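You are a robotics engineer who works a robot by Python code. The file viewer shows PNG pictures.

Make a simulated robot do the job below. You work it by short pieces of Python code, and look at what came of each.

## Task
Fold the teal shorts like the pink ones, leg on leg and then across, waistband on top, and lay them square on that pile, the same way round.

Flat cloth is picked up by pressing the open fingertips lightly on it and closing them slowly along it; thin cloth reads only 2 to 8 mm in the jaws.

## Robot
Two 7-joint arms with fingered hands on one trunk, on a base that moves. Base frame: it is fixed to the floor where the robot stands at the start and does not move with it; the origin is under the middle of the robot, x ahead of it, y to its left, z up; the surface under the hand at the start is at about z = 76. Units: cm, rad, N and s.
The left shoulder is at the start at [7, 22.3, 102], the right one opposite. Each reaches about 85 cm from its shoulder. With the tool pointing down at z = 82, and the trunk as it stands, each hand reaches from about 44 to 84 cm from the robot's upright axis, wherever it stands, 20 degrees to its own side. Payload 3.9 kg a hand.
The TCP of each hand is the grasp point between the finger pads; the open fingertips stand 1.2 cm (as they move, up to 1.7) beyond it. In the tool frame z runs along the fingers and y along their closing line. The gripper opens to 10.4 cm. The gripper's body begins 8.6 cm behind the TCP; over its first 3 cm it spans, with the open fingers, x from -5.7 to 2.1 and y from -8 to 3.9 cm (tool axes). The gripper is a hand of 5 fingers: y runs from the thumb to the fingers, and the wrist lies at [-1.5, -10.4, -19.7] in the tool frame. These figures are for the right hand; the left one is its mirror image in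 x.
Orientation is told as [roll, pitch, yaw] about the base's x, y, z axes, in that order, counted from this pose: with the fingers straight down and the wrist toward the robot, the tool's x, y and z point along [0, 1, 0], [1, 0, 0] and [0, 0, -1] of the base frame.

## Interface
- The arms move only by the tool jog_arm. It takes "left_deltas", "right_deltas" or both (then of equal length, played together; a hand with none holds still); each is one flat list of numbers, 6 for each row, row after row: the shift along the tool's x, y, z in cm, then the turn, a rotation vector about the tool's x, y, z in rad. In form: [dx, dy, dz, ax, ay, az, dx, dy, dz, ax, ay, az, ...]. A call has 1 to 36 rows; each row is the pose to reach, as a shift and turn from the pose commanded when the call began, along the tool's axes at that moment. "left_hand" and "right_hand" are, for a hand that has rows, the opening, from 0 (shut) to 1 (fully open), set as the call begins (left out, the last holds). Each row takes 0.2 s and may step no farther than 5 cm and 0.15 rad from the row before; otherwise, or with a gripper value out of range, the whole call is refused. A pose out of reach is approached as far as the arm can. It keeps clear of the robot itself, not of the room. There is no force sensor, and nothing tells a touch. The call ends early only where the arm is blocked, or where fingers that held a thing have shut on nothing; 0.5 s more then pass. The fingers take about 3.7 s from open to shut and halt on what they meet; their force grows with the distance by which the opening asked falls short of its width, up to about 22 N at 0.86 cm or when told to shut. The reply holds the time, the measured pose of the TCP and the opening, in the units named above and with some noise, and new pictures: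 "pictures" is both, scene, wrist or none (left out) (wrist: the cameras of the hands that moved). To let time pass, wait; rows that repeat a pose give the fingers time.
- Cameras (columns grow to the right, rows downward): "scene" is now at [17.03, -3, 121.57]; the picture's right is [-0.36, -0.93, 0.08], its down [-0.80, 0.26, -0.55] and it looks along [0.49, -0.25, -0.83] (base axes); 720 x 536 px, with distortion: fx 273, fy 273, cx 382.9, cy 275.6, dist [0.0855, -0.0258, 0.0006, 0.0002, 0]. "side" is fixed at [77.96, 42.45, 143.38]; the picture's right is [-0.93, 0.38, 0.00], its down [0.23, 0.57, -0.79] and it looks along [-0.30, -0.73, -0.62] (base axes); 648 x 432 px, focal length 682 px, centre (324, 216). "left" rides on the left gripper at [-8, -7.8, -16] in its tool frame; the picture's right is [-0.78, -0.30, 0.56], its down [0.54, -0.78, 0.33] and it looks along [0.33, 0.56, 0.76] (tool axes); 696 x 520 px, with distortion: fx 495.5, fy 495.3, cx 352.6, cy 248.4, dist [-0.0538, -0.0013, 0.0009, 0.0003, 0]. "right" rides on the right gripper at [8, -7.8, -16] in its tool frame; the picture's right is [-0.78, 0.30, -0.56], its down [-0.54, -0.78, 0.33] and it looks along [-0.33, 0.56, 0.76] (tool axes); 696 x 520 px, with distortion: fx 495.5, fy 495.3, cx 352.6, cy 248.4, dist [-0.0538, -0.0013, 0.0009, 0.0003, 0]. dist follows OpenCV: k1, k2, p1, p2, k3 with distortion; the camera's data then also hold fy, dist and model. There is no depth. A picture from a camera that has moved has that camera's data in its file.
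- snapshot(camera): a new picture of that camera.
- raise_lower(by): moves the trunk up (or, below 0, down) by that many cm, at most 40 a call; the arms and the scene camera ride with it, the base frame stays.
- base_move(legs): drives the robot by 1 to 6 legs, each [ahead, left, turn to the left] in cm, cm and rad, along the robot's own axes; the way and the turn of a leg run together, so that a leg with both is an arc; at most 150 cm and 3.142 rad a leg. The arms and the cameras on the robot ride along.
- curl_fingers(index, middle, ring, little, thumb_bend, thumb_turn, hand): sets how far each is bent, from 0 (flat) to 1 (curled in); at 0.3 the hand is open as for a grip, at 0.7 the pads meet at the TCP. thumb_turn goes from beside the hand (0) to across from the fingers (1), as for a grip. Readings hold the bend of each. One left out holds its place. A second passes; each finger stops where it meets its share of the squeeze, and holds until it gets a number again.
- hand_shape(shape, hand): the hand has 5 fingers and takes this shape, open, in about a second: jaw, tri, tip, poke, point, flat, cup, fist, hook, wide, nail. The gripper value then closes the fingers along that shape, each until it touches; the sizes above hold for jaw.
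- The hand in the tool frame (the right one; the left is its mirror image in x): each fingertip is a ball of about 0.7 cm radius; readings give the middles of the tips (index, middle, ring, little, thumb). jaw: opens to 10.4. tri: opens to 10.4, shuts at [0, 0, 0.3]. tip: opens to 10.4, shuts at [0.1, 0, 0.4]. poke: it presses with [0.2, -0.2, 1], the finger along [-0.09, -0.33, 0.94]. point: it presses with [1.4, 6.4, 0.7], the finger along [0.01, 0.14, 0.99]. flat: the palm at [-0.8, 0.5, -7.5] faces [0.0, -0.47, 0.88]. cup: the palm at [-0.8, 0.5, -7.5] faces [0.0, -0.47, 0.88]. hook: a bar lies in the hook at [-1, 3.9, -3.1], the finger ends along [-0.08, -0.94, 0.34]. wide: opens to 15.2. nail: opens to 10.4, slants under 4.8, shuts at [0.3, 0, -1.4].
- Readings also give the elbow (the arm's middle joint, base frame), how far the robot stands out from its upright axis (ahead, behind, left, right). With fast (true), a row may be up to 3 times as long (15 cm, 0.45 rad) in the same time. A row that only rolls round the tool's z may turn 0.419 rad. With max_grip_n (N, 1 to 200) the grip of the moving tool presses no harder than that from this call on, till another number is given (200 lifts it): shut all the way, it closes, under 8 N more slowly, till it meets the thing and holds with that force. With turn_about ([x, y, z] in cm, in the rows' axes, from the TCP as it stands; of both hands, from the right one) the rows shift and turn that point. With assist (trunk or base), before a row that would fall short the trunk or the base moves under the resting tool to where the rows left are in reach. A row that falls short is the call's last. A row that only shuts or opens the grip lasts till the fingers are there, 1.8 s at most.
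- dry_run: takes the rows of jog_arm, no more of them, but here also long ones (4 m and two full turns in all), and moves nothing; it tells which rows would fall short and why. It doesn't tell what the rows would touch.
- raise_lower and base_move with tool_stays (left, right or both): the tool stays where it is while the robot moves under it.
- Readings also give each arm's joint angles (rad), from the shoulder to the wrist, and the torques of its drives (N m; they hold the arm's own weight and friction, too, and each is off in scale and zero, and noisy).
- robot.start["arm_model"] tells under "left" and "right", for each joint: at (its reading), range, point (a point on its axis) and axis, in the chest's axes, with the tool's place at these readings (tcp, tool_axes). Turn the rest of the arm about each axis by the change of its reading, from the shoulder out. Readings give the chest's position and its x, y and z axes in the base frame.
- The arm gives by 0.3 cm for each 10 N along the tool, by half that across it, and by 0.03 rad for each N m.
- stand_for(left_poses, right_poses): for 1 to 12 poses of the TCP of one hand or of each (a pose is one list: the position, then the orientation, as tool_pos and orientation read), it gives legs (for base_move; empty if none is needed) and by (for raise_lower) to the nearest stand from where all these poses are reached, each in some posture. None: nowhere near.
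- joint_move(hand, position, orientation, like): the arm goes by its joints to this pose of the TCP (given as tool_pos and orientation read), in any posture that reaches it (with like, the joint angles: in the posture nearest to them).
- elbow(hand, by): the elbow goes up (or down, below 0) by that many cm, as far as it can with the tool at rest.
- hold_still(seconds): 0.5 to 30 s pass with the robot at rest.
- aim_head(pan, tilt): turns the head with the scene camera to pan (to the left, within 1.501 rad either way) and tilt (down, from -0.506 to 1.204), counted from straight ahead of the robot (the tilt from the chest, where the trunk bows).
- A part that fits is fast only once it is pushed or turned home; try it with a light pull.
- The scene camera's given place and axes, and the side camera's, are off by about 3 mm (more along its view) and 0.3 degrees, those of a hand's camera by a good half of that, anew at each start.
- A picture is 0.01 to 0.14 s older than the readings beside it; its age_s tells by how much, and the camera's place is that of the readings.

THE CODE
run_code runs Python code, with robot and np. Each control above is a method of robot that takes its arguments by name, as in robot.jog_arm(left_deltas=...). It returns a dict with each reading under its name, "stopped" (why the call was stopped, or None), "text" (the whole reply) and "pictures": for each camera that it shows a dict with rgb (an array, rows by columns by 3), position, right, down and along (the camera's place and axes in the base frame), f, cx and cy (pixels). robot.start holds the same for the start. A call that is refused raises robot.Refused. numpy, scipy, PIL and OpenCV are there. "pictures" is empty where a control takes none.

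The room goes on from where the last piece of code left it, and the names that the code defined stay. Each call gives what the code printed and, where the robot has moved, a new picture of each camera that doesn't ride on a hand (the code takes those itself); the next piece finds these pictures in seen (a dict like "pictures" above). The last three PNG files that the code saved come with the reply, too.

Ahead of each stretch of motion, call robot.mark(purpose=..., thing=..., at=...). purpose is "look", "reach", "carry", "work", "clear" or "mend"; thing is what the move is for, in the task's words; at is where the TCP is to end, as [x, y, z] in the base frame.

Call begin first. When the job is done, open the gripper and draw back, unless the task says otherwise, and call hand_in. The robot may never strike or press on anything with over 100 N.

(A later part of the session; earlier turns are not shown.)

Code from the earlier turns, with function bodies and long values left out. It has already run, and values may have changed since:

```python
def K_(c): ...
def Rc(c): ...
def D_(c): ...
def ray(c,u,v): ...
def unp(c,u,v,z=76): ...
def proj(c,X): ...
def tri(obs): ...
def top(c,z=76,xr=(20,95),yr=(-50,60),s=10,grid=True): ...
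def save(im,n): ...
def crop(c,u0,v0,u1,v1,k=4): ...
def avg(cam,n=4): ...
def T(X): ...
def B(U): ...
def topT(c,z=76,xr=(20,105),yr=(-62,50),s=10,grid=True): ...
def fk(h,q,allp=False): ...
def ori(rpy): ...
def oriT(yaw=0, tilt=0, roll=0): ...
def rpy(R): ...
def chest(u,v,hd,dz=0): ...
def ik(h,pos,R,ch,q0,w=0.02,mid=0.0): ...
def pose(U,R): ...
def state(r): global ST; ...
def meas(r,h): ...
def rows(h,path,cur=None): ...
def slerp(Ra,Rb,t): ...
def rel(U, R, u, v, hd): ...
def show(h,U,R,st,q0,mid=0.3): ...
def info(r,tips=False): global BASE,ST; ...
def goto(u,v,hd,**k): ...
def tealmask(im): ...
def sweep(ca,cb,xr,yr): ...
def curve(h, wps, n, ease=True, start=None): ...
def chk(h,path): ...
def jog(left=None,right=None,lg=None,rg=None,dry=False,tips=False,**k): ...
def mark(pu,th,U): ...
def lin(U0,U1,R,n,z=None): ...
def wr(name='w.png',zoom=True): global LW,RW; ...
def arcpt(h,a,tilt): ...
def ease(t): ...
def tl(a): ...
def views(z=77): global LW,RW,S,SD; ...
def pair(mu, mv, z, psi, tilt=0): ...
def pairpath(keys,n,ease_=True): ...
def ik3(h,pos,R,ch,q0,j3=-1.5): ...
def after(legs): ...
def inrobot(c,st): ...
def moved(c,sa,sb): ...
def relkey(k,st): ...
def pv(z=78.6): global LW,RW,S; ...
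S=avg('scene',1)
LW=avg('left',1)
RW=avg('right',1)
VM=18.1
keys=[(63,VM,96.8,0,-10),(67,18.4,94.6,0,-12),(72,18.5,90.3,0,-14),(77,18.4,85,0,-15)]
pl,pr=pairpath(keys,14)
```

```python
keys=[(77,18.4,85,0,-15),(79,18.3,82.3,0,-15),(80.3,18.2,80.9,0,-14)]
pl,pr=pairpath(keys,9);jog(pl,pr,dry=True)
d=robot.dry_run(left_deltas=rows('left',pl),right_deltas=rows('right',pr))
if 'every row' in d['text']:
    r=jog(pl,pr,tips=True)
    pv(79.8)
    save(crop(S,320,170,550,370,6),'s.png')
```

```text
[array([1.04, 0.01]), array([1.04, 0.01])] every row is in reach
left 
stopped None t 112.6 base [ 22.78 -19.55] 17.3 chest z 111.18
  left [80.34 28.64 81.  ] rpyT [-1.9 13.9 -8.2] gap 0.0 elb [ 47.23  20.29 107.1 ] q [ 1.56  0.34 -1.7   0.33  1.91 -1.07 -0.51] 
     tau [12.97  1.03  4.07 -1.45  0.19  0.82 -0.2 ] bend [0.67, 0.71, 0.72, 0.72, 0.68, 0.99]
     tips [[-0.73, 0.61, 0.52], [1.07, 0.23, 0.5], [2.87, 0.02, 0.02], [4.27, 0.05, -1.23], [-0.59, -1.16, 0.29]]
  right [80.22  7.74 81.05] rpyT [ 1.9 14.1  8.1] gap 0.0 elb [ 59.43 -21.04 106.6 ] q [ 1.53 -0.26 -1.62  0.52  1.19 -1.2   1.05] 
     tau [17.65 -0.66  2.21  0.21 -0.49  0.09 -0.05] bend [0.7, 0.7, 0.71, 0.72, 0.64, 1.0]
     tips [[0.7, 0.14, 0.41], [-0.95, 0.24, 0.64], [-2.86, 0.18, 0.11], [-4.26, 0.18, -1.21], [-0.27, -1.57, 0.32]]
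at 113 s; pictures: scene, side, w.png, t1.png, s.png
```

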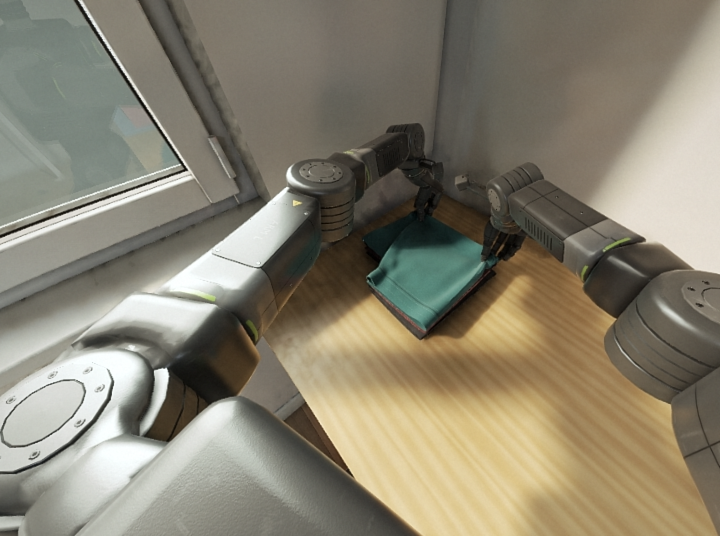

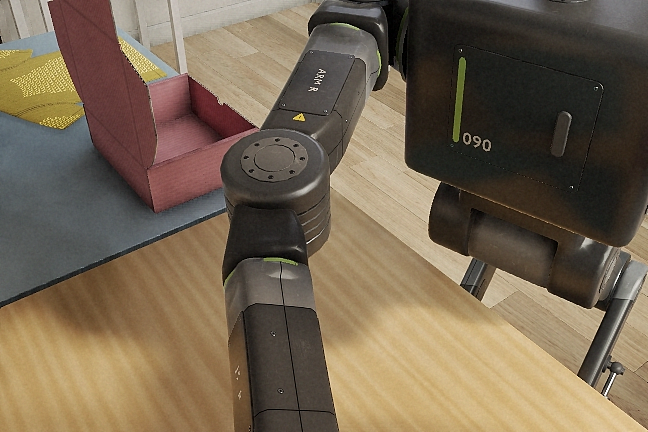

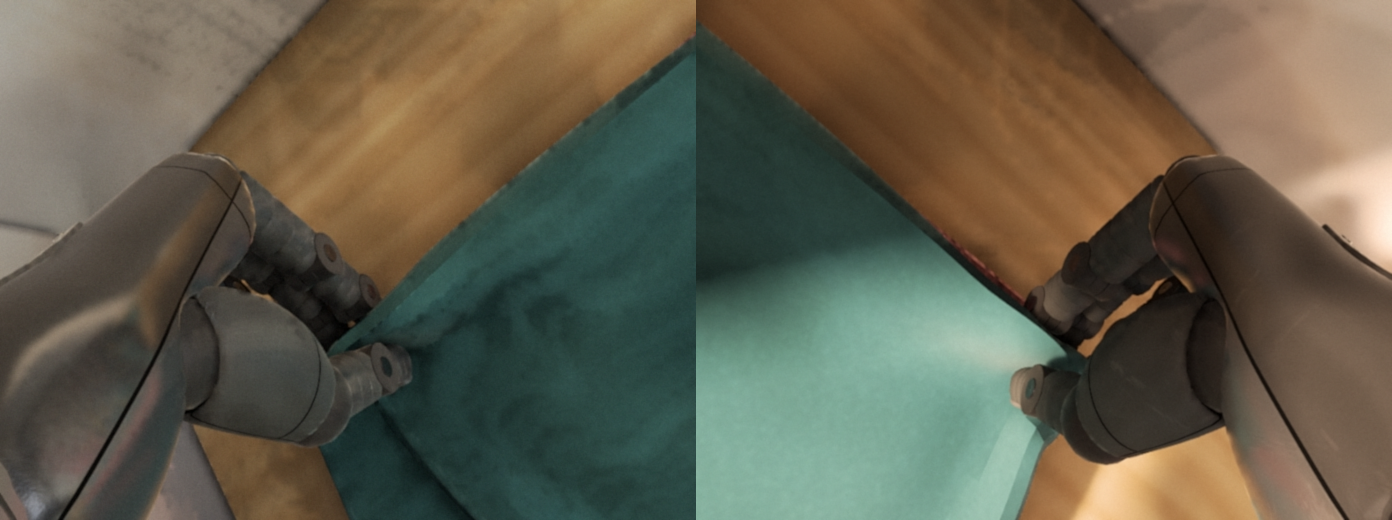

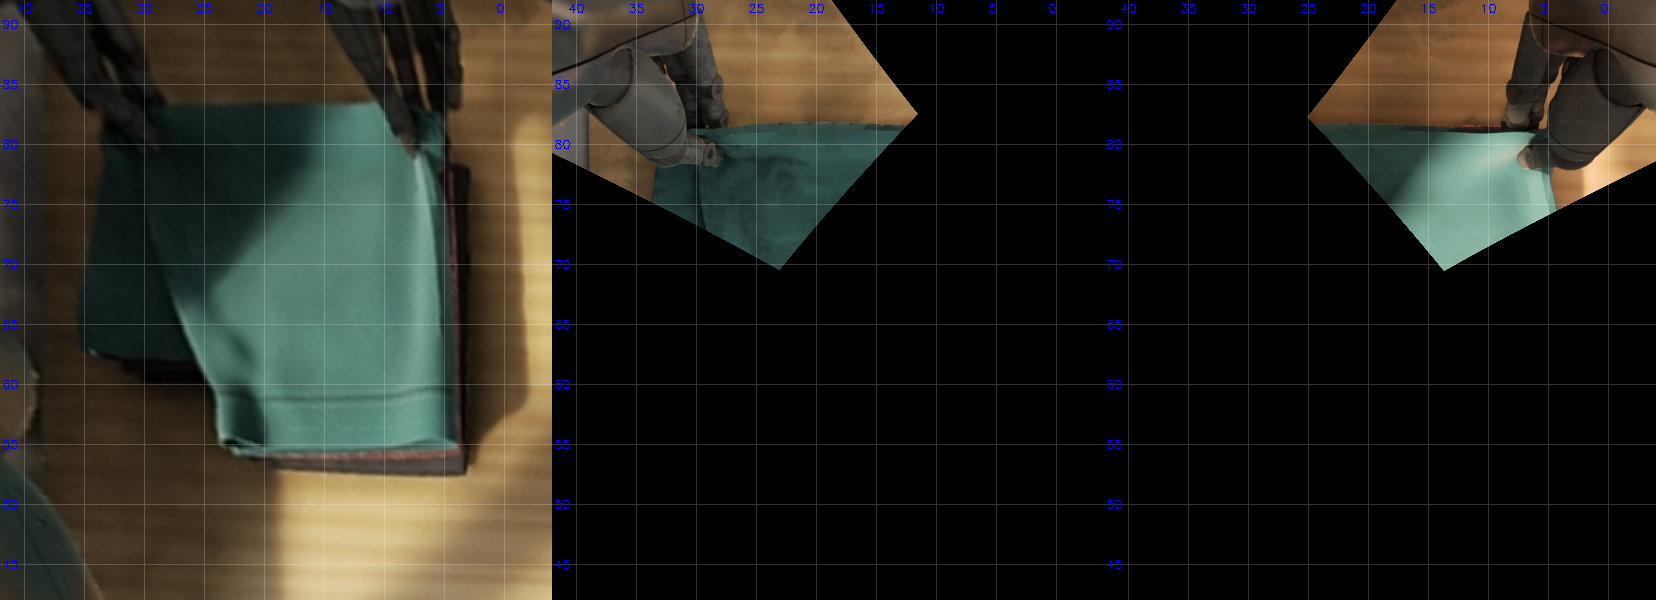

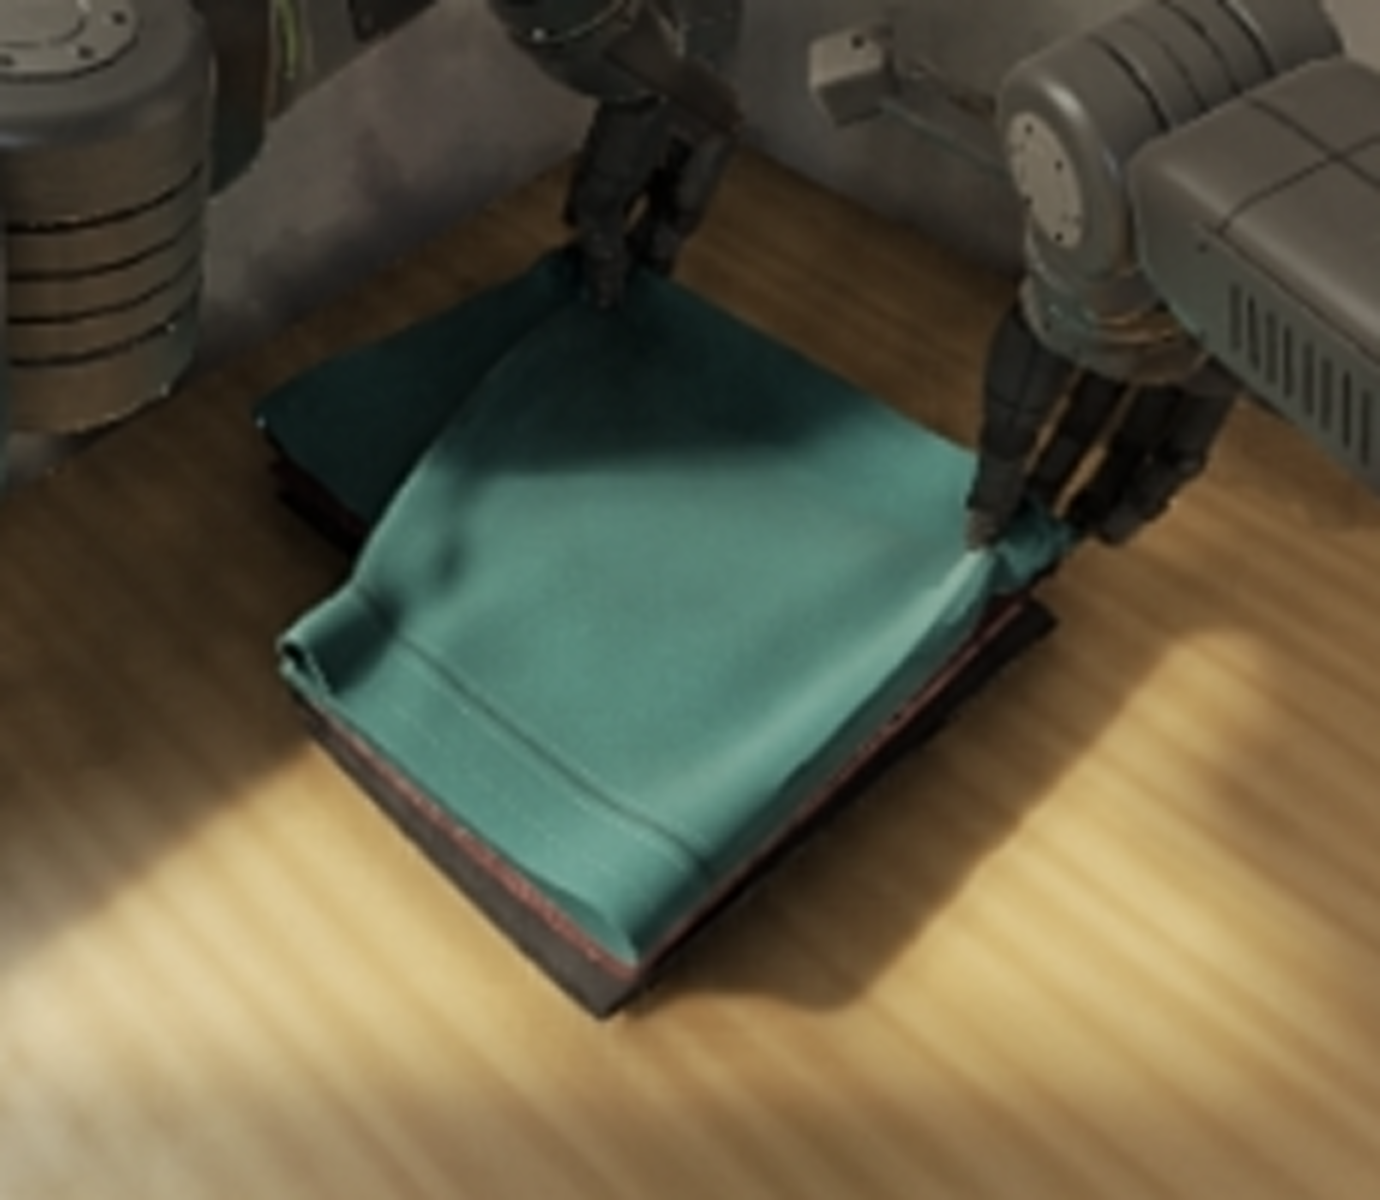

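```python
keys=[(80.3,18.2,80.9,0,-14),(82.8,18.2,81.5,0,-5)]
pl,pr=pairpath(keys,8,False);jog(pl,pr,dry=True)
d=robot.dry_run(left_deltas=rows('left',pl),right_deltas=rows('right',pr))
if 'every row' in d['text']:
    mark('clear','folded teal shorts',[82.8,28.6,81.5])
    r=jog(pl,pr,0.35,0.35,tips=True)
    pv(79.8)
    save(crop(S,320,170,550,370,6),'s.png')
```

```text
[array([0.32, 0.02]), array([0.32, 0.02])] every row is in reach
left 
stopped None t 114.9 base [ 22.78 -19.55] 17.3 chest z 111.17
  left [82.8  28.68 81.51] rpyT [-0.6  4.9 -8. ] gap 3.62 elb [ 45.47  22.7  107.1 ] q [ 1.55  0.43 -1.66  0.5   1.89 -0.9  -0.47] 
     tau [12.89  1.18  5.15 -0.94  0.23  0.54 -0.13] bend [0.56, 0.56, 0.56, 0.56, 0.56, 1.0]
     tips [[-0.59, 2.62, 0.44], [1.04, 2.47, 0.39], [2.72, 2.63, 0.04], [4.34, 2.81, -1.25], [0.02, -2.58, 0.28]]
  right [82.75  7.75 81.53] rpyT [0.5 5.  7.9] gap 3.74 elb [ 59.96 -21.8  106.8 ] q [ 1.55 -0.23 -1.69  0.61  1.07 -1.14  1.16] 
     tau [19.39 -0.68  3.5   0.33 -0.48  0.25  0.03] bend [0.56, 0.56, 0.56, 0.56, 0.55, 1.0]
     tips [[0.6, 2.49, 0.38], [-1.09, 2.54, 0.41], [-2.69, 2.58, -0.03], [-4.23, 2.82, -1.26], [0.0, -2.64, 0.34]]
at 115 s; pictures: scene, side, w.png, t1.png, s.png
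```

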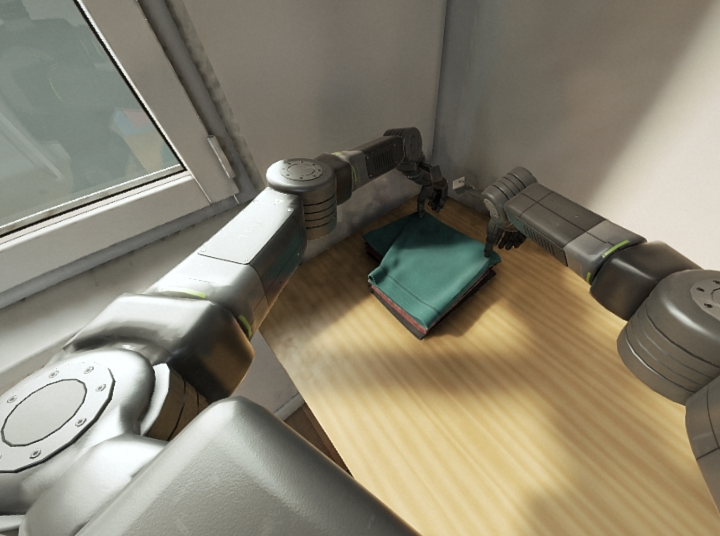

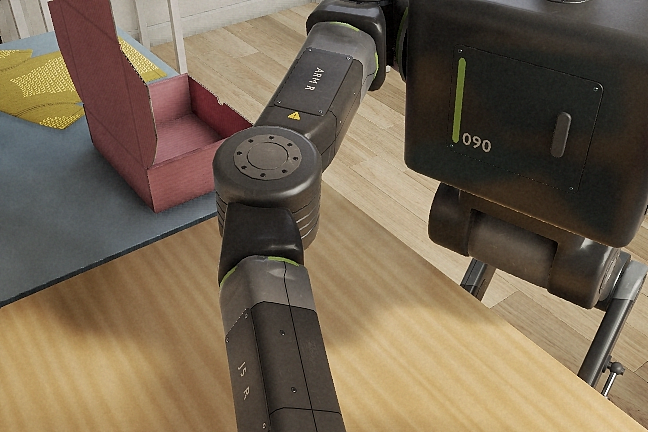

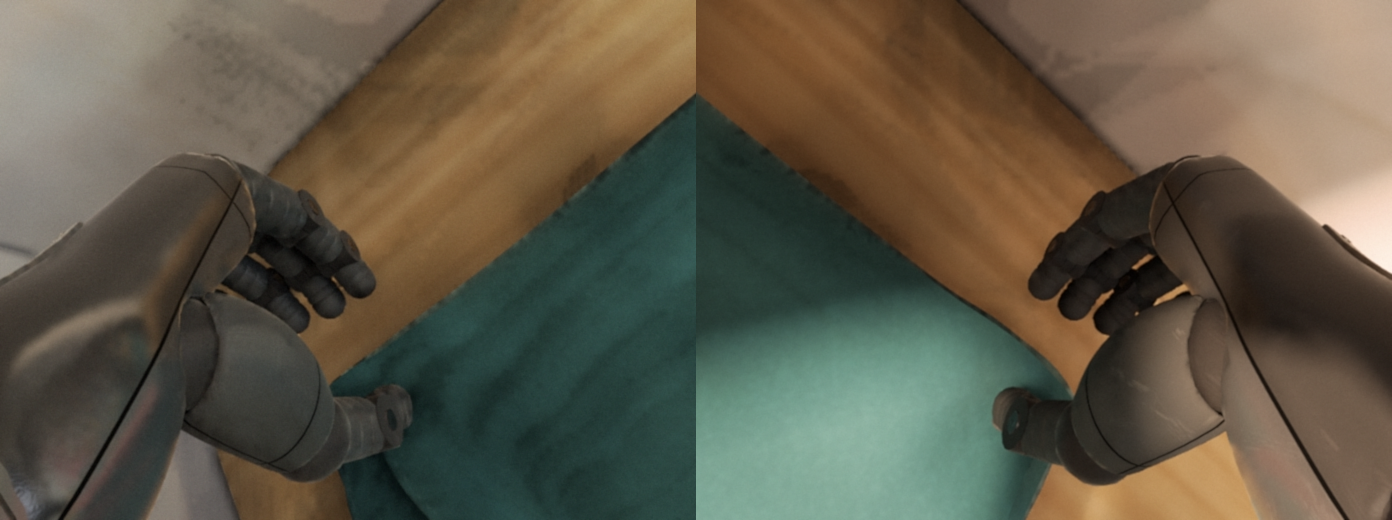

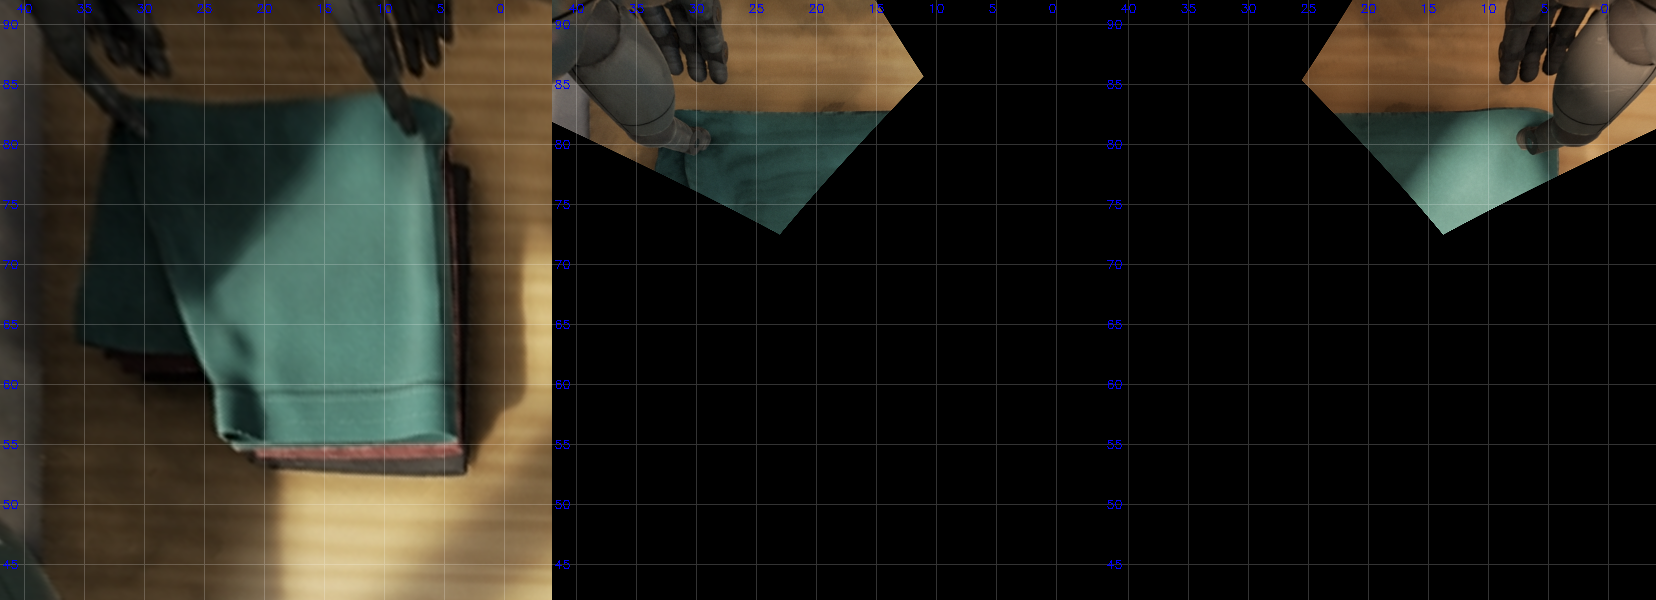

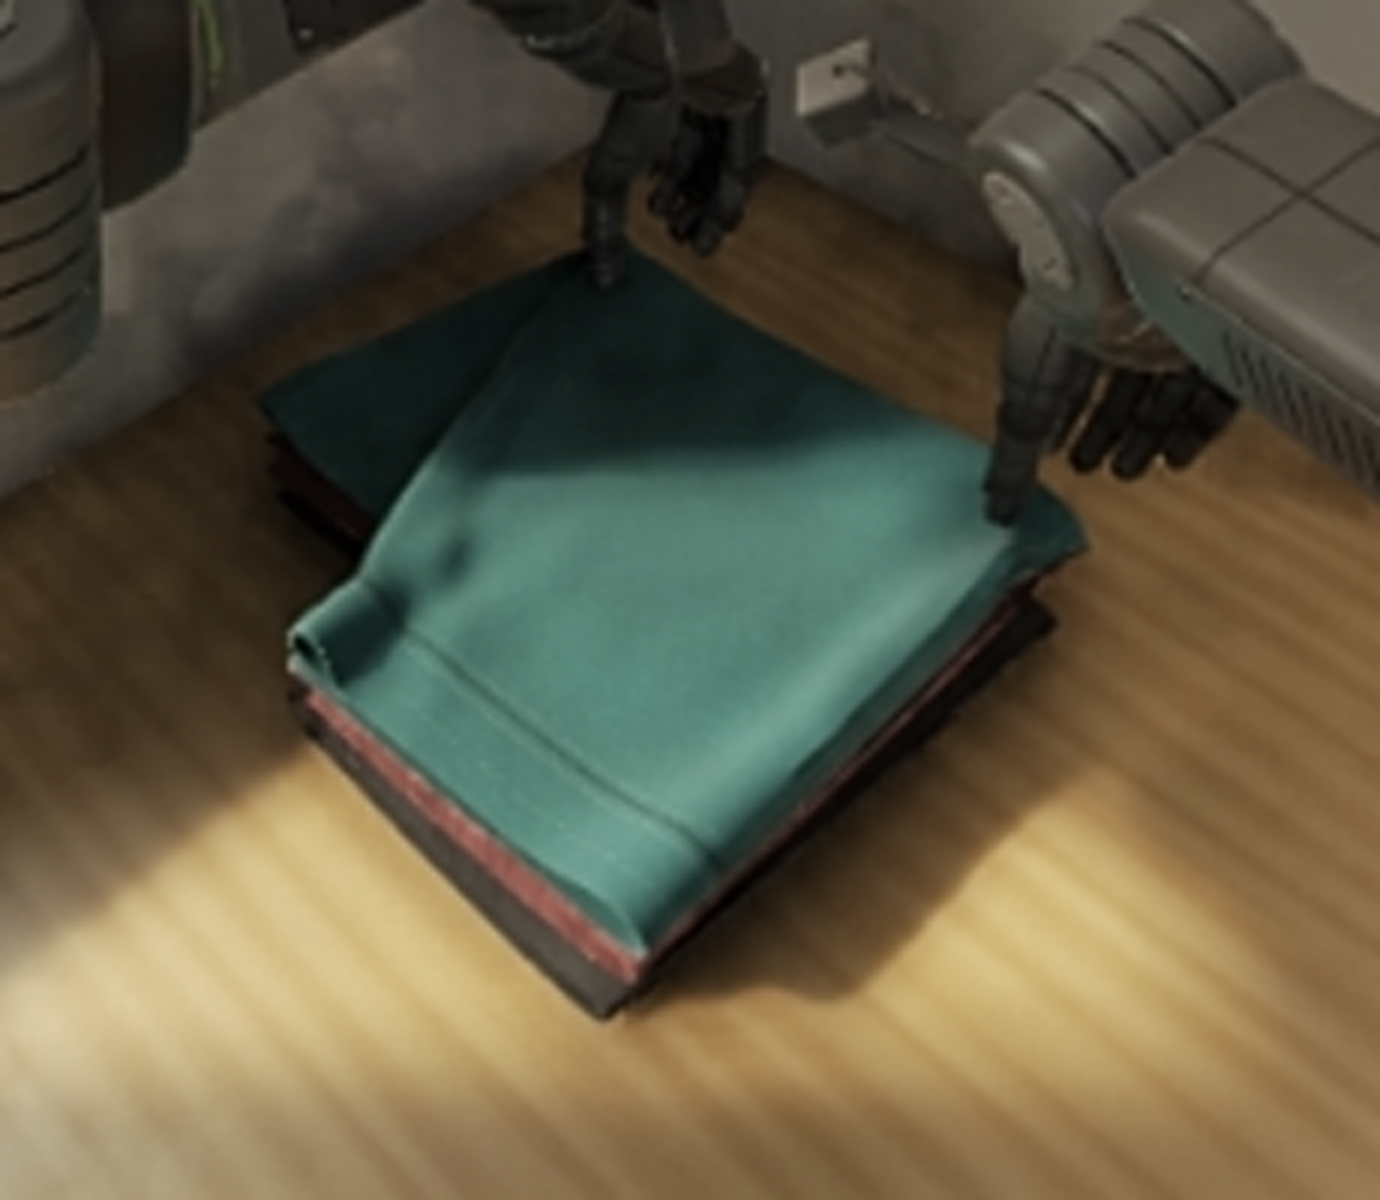

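```python
pl=curve('left',[([82.3,28.4,86],oriT(-8,-3)),([73,23,95],oriT(-4,0)),([60,15,100],oriT(0,0))],16)
pr=curve('right',[([82.3,7.4,86],oriT(8,-3)),([74,-1,95],oriT(10,0)),([62,-13,100],oriT(15,0))],16)
jog(pl,pr,dry=True)
d=robot.dry_run(left_deltas=rows('left',pl),right_deltas=rows('right',pr))
if 'every row' in d['text']:
    mark('clear','folded teal shorts',[60,15,100])
    r=jog(pl,pr,1.0,1.0)
    pv(79.8)
    save(crop(S,320,170,550,370,6),'s.png')
```

```text
[array([4.21, 0.02]), array([4.55, 0.02])] every row is in reach
left 
stopped None t 118.5 base [ 22.78 -19.55] 17.3 chest z 111.39
  left [ 59.96  14.99 100.04] rpyT [-0.  -0.3  0.1] gap 9.66 elb [ 24.76  34.11 118.4 ] q [ 2.18  1.12 -1.87  2.15  1.4  -1.11  0.79] 
     tau [ 6.38 -2.42  9.41 -1.92 -0.4   0.43 -0.11] bend [0.31, 0.3, 0.3, 0.3, 0.35, 0.97]
  right [ 61.95 -13.06 100.03] rpyT [ 0.  -0.2 14.8] gap 9.89 elb [ 64.69 -44.8  118.  ] q [ 1.9   0.5  -1.47  2.24  1.22 -1.74  1.74] 
     tau [13.63  0.17  6.72 -0.71 -0.57 -0.13  0.03] bend [0.3, 0.3, 0.3, 0.31, 0.34, 0.97]
at 124 s; pictures: scene, side, w.png, t1.png, s.png
```

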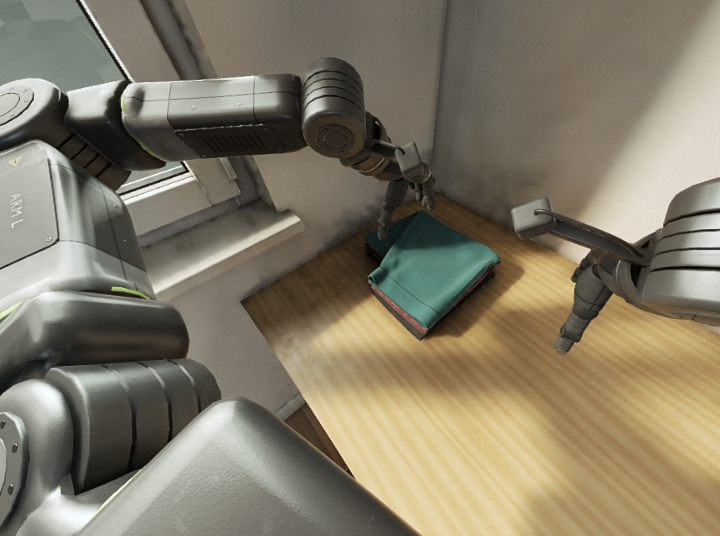

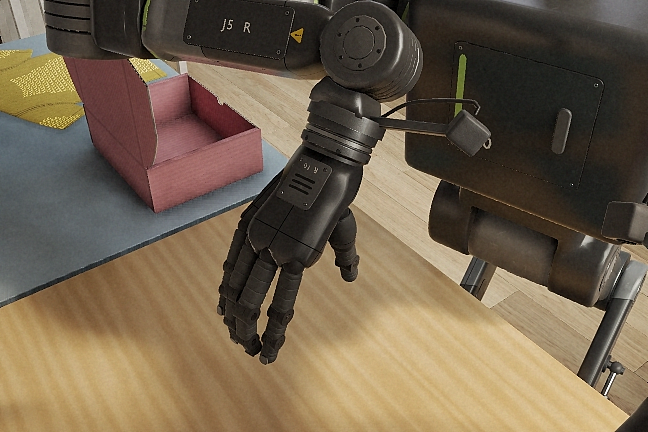

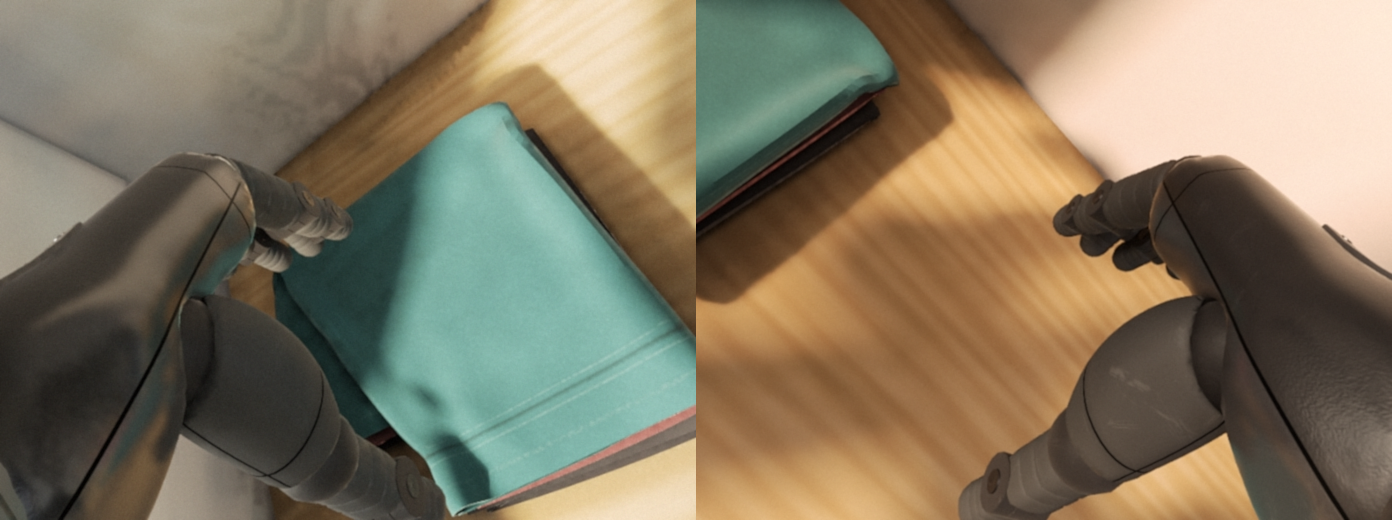

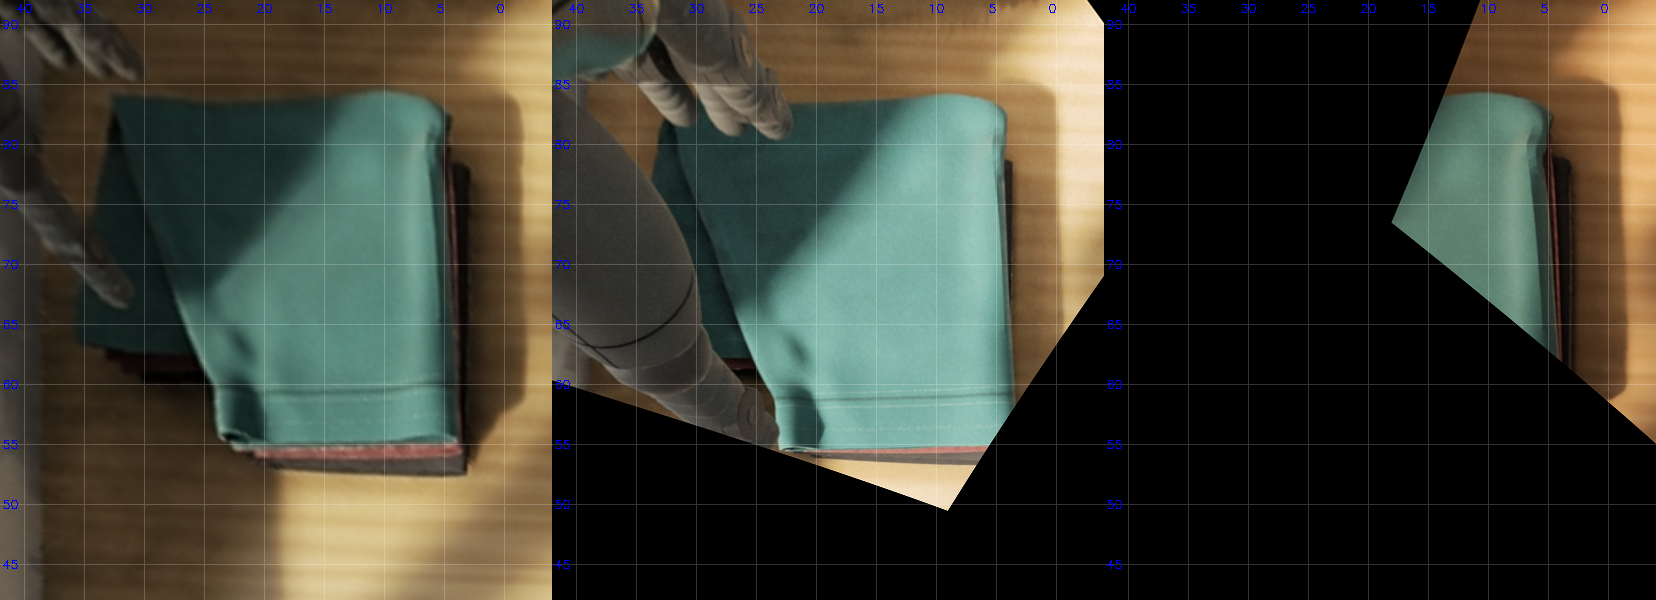

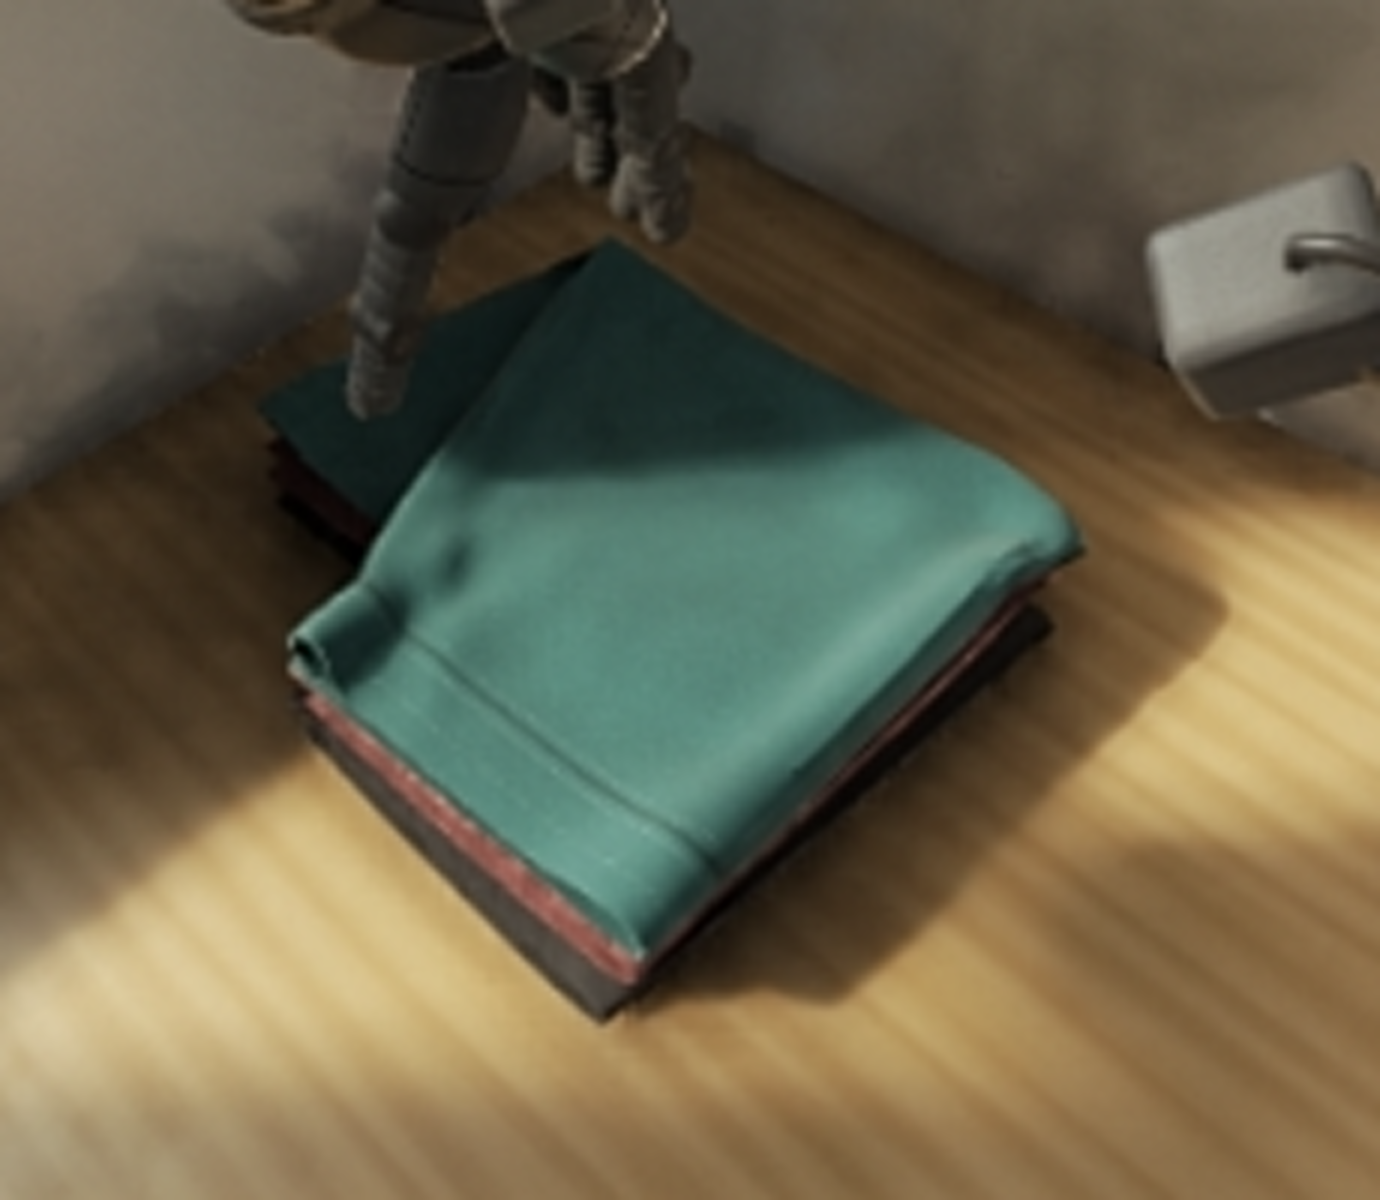

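Request:
hand_in()

```text
Handed in.
```

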